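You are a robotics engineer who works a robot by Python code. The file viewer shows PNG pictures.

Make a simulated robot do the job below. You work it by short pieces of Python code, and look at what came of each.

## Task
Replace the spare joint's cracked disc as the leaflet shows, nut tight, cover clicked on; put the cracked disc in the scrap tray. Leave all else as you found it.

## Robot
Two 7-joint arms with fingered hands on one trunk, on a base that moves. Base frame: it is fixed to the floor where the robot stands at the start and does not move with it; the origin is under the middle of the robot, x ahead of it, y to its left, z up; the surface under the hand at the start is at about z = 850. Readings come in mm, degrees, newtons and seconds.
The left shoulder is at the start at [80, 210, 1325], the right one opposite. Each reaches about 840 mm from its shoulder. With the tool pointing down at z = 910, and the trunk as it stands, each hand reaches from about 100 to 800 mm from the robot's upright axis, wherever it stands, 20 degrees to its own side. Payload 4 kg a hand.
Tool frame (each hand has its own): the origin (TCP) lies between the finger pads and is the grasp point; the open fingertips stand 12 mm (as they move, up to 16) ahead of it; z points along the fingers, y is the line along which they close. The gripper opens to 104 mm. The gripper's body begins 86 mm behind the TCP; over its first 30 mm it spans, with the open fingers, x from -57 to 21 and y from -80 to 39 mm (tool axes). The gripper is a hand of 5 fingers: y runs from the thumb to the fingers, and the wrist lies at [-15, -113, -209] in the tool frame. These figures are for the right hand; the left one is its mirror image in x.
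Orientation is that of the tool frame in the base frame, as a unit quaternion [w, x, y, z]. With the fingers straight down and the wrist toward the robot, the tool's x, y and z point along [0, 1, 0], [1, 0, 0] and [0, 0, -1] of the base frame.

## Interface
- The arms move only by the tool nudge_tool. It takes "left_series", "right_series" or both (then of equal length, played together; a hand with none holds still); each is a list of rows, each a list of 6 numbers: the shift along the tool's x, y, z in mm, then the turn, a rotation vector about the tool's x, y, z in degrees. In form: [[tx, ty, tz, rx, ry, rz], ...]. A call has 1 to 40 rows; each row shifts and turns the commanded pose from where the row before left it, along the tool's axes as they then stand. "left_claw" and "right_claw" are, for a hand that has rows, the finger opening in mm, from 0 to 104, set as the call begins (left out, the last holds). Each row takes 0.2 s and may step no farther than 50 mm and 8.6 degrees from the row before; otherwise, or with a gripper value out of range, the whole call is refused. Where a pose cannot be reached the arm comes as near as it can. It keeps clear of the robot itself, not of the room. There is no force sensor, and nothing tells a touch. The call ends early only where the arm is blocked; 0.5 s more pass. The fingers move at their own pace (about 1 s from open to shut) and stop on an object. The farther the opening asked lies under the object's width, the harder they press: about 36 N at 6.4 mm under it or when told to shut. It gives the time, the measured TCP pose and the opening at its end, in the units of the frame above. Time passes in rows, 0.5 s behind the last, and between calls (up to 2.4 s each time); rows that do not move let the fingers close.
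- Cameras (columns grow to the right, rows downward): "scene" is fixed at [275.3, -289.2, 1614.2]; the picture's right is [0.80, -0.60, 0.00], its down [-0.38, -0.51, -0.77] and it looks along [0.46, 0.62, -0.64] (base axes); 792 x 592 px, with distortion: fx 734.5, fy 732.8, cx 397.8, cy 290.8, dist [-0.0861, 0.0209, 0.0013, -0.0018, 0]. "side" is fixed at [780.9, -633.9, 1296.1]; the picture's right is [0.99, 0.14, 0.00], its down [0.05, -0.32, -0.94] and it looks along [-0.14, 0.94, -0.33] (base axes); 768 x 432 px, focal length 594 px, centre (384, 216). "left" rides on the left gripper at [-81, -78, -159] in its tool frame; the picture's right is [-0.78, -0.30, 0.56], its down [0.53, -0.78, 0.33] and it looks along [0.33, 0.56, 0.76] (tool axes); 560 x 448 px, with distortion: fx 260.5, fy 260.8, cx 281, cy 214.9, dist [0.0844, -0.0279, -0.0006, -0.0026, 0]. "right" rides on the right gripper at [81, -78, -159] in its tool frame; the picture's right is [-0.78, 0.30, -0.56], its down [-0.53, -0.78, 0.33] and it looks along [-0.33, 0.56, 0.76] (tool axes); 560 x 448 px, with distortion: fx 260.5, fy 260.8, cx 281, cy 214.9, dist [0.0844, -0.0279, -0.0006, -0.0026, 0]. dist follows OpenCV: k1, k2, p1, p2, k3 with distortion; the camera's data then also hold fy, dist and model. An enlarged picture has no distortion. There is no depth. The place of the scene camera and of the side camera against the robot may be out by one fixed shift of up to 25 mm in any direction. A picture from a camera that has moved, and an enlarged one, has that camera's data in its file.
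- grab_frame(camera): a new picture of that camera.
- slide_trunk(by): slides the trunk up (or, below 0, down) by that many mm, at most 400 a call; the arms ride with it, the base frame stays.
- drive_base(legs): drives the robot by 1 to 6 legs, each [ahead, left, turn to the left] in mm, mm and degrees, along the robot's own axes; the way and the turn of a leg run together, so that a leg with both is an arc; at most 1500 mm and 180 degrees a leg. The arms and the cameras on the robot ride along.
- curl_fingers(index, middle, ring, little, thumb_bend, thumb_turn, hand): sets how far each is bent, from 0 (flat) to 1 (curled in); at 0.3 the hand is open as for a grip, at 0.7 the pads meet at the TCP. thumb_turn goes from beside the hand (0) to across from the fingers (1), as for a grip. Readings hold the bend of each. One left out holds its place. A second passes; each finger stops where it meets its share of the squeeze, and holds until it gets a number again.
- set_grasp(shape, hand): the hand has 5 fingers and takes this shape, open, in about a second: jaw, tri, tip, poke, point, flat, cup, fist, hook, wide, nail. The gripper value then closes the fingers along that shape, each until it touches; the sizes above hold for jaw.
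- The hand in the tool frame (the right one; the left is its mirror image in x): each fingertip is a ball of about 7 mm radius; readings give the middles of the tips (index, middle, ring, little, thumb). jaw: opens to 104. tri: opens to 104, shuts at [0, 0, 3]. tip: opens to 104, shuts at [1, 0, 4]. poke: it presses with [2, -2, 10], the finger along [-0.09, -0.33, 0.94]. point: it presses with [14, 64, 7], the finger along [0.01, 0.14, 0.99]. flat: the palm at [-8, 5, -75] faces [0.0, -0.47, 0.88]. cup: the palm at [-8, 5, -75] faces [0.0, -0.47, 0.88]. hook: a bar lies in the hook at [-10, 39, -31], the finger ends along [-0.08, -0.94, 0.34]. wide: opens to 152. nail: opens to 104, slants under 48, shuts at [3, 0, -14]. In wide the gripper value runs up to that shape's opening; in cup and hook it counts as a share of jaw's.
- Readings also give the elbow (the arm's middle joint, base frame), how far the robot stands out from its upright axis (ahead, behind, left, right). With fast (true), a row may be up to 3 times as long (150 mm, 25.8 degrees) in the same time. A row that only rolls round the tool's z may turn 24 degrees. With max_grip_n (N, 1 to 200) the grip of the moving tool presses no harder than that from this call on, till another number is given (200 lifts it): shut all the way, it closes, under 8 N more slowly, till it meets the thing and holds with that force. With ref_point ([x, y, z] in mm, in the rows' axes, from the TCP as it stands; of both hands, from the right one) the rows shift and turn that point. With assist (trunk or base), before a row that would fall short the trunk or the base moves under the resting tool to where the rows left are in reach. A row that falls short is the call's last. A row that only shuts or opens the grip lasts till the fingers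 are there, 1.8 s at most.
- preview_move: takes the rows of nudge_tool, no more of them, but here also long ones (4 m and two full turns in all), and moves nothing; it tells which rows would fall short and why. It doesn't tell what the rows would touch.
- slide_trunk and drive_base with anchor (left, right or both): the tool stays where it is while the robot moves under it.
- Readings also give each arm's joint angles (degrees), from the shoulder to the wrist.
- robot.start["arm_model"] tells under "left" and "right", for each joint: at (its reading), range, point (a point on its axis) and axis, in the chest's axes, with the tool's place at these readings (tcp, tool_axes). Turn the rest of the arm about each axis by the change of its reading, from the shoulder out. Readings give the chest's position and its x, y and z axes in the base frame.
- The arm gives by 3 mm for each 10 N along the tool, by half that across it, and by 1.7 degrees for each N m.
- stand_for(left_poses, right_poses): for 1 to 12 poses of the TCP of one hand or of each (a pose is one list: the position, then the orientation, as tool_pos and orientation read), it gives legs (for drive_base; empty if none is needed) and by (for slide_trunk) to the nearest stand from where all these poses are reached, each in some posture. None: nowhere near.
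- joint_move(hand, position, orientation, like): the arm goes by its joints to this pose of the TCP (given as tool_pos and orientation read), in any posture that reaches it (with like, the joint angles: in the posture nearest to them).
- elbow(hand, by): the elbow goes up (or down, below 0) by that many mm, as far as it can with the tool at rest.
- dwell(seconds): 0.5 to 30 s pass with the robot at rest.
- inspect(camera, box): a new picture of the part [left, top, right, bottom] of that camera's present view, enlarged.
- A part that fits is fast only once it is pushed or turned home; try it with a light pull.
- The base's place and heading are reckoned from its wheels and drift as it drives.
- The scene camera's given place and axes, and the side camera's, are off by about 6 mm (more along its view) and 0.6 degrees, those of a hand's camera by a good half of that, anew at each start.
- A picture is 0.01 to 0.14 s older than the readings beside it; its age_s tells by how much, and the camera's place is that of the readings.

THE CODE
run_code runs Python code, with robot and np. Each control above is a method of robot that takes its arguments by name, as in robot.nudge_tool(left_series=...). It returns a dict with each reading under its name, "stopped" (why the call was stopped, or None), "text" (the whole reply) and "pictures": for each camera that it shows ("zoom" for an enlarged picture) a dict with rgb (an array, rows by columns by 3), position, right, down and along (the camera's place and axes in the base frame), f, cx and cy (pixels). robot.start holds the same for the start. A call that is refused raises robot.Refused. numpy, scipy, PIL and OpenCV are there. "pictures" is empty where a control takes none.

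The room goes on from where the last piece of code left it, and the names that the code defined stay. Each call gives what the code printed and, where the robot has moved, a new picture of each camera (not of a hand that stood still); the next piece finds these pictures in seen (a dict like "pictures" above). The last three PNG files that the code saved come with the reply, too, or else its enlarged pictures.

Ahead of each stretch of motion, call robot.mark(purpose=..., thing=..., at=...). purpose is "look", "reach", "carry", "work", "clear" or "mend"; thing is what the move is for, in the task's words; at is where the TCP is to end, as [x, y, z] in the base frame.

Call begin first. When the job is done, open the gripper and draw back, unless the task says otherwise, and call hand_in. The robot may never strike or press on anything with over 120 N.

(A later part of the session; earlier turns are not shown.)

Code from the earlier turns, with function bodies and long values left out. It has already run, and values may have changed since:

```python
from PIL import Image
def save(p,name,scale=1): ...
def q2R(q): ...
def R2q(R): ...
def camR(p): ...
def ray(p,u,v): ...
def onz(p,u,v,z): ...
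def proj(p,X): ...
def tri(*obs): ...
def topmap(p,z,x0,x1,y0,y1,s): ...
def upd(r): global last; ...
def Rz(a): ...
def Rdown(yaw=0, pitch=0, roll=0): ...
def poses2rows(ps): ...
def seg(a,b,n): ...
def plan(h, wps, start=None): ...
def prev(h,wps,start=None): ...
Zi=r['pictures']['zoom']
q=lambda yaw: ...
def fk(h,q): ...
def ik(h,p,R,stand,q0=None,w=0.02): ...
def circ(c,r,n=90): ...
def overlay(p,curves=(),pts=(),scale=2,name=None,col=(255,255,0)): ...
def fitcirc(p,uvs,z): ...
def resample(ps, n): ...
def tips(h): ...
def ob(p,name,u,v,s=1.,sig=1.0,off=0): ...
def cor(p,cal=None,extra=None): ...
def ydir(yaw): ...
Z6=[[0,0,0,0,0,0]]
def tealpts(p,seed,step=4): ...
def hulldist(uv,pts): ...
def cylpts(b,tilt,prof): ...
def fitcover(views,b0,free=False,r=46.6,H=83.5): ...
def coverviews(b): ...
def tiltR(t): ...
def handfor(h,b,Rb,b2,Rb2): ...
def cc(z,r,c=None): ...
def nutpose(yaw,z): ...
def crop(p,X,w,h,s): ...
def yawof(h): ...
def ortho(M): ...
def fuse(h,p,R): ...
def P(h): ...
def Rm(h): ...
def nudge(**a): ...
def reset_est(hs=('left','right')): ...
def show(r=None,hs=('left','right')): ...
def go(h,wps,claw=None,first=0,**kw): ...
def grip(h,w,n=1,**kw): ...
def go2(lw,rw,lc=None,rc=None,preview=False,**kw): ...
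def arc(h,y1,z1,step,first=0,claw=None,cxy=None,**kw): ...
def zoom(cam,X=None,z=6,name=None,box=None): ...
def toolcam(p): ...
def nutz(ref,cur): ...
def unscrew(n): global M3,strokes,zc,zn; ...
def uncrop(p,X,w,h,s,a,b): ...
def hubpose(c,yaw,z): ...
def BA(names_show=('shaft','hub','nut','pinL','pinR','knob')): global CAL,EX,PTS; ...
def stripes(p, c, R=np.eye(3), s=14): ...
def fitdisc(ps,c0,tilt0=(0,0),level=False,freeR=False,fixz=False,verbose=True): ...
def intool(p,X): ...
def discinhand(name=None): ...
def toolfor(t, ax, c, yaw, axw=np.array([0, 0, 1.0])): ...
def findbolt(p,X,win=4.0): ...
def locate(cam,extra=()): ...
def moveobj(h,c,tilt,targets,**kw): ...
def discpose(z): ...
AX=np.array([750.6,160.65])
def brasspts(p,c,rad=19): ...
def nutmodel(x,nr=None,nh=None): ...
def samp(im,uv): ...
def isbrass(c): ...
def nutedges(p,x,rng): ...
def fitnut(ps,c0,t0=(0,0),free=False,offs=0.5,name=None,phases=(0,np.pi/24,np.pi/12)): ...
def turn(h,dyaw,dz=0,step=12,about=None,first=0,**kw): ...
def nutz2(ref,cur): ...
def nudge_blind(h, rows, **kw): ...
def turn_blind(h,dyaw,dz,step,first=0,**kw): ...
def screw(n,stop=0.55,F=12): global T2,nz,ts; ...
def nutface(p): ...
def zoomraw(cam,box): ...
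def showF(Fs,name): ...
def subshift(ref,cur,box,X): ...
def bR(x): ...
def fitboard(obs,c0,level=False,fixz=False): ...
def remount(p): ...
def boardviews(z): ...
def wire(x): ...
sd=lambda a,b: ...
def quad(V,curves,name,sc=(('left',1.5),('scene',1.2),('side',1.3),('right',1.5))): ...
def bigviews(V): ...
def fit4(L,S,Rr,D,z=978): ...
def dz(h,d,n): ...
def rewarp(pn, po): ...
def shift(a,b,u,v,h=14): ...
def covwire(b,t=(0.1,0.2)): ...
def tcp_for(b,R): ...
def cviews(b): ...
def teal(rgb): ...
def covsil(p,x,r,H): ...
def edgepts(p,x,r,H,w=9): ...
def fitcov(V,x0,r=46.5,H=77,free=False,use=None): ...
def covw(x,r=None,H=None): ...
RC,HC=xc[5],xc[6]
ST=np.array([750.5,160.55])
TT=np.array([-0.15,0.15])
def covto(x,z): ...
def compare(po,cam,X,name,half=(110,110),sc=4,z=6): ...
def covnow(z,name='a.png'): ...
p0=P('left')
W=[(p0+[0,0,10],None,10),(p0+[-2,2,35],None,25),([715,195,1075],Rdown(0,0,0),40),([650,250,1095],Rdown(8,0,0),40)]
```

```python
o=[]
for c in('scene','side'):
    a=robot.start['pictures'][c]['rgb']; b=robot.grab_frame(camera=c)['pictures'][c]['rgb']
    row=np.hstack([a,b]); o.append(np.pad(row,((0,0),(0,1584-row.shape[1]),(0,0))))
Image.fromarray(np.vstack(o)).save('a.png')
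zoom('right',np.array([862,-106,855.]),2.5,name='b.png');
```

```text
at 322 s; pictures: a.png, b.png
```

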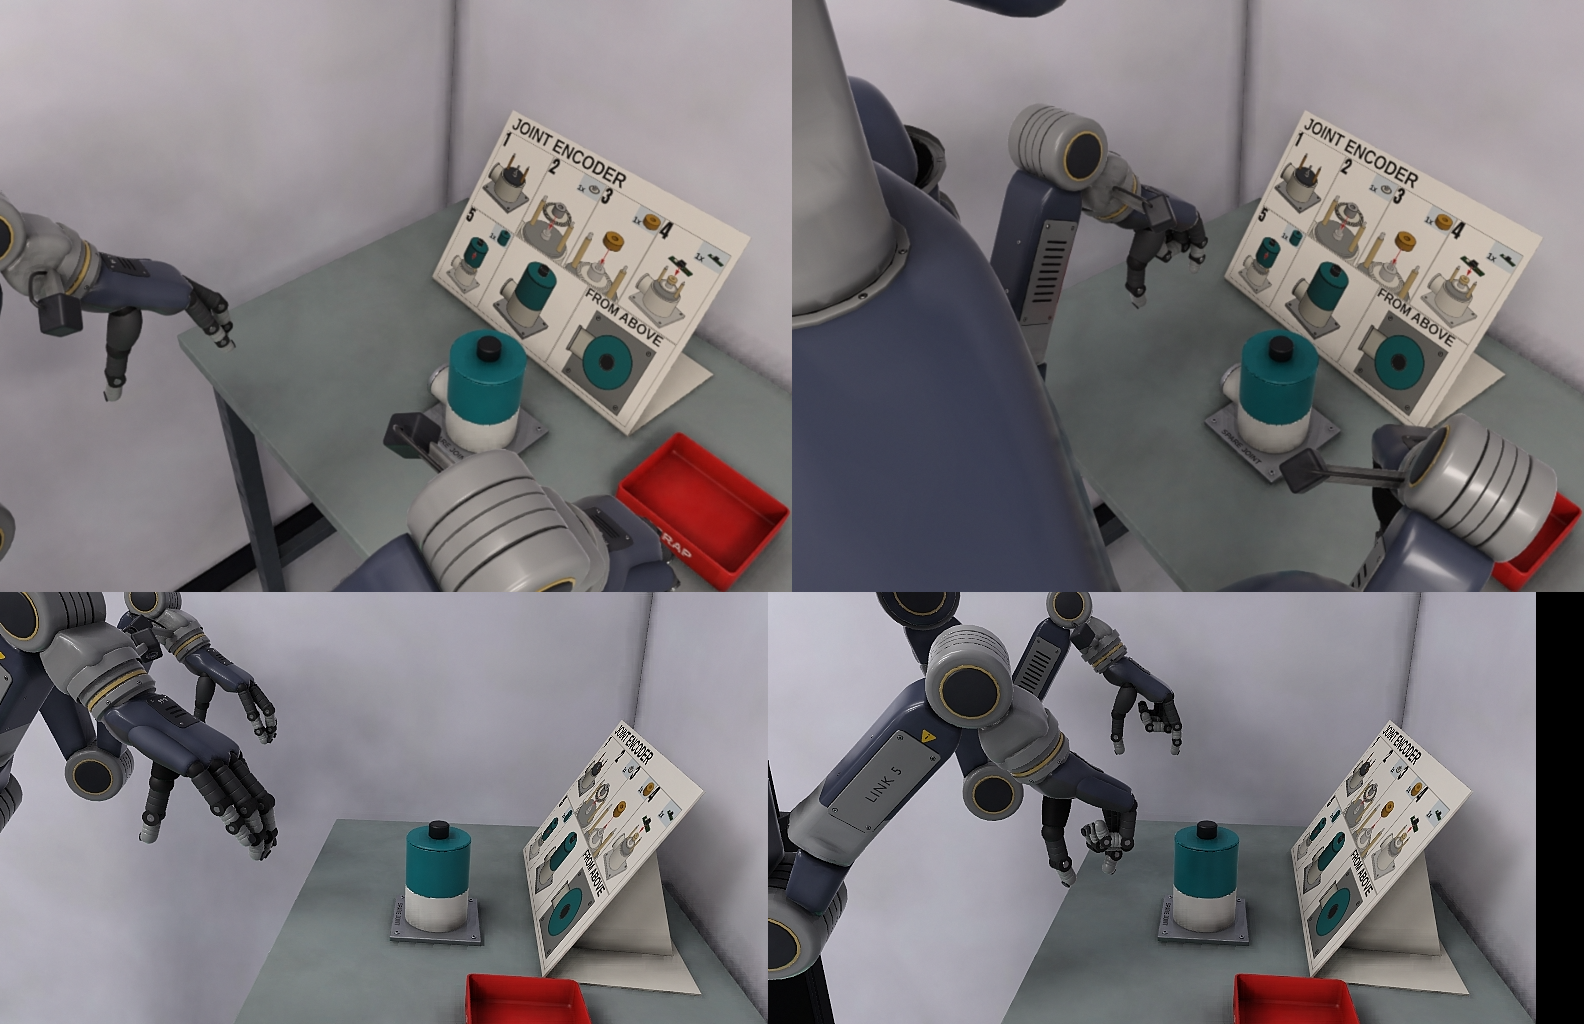

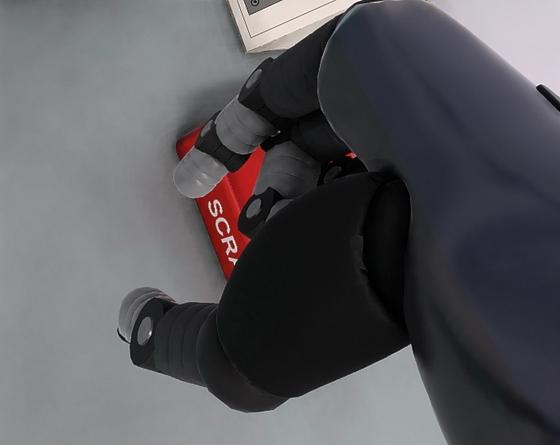

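Request:
hand_in()

```text
Handed in.
```

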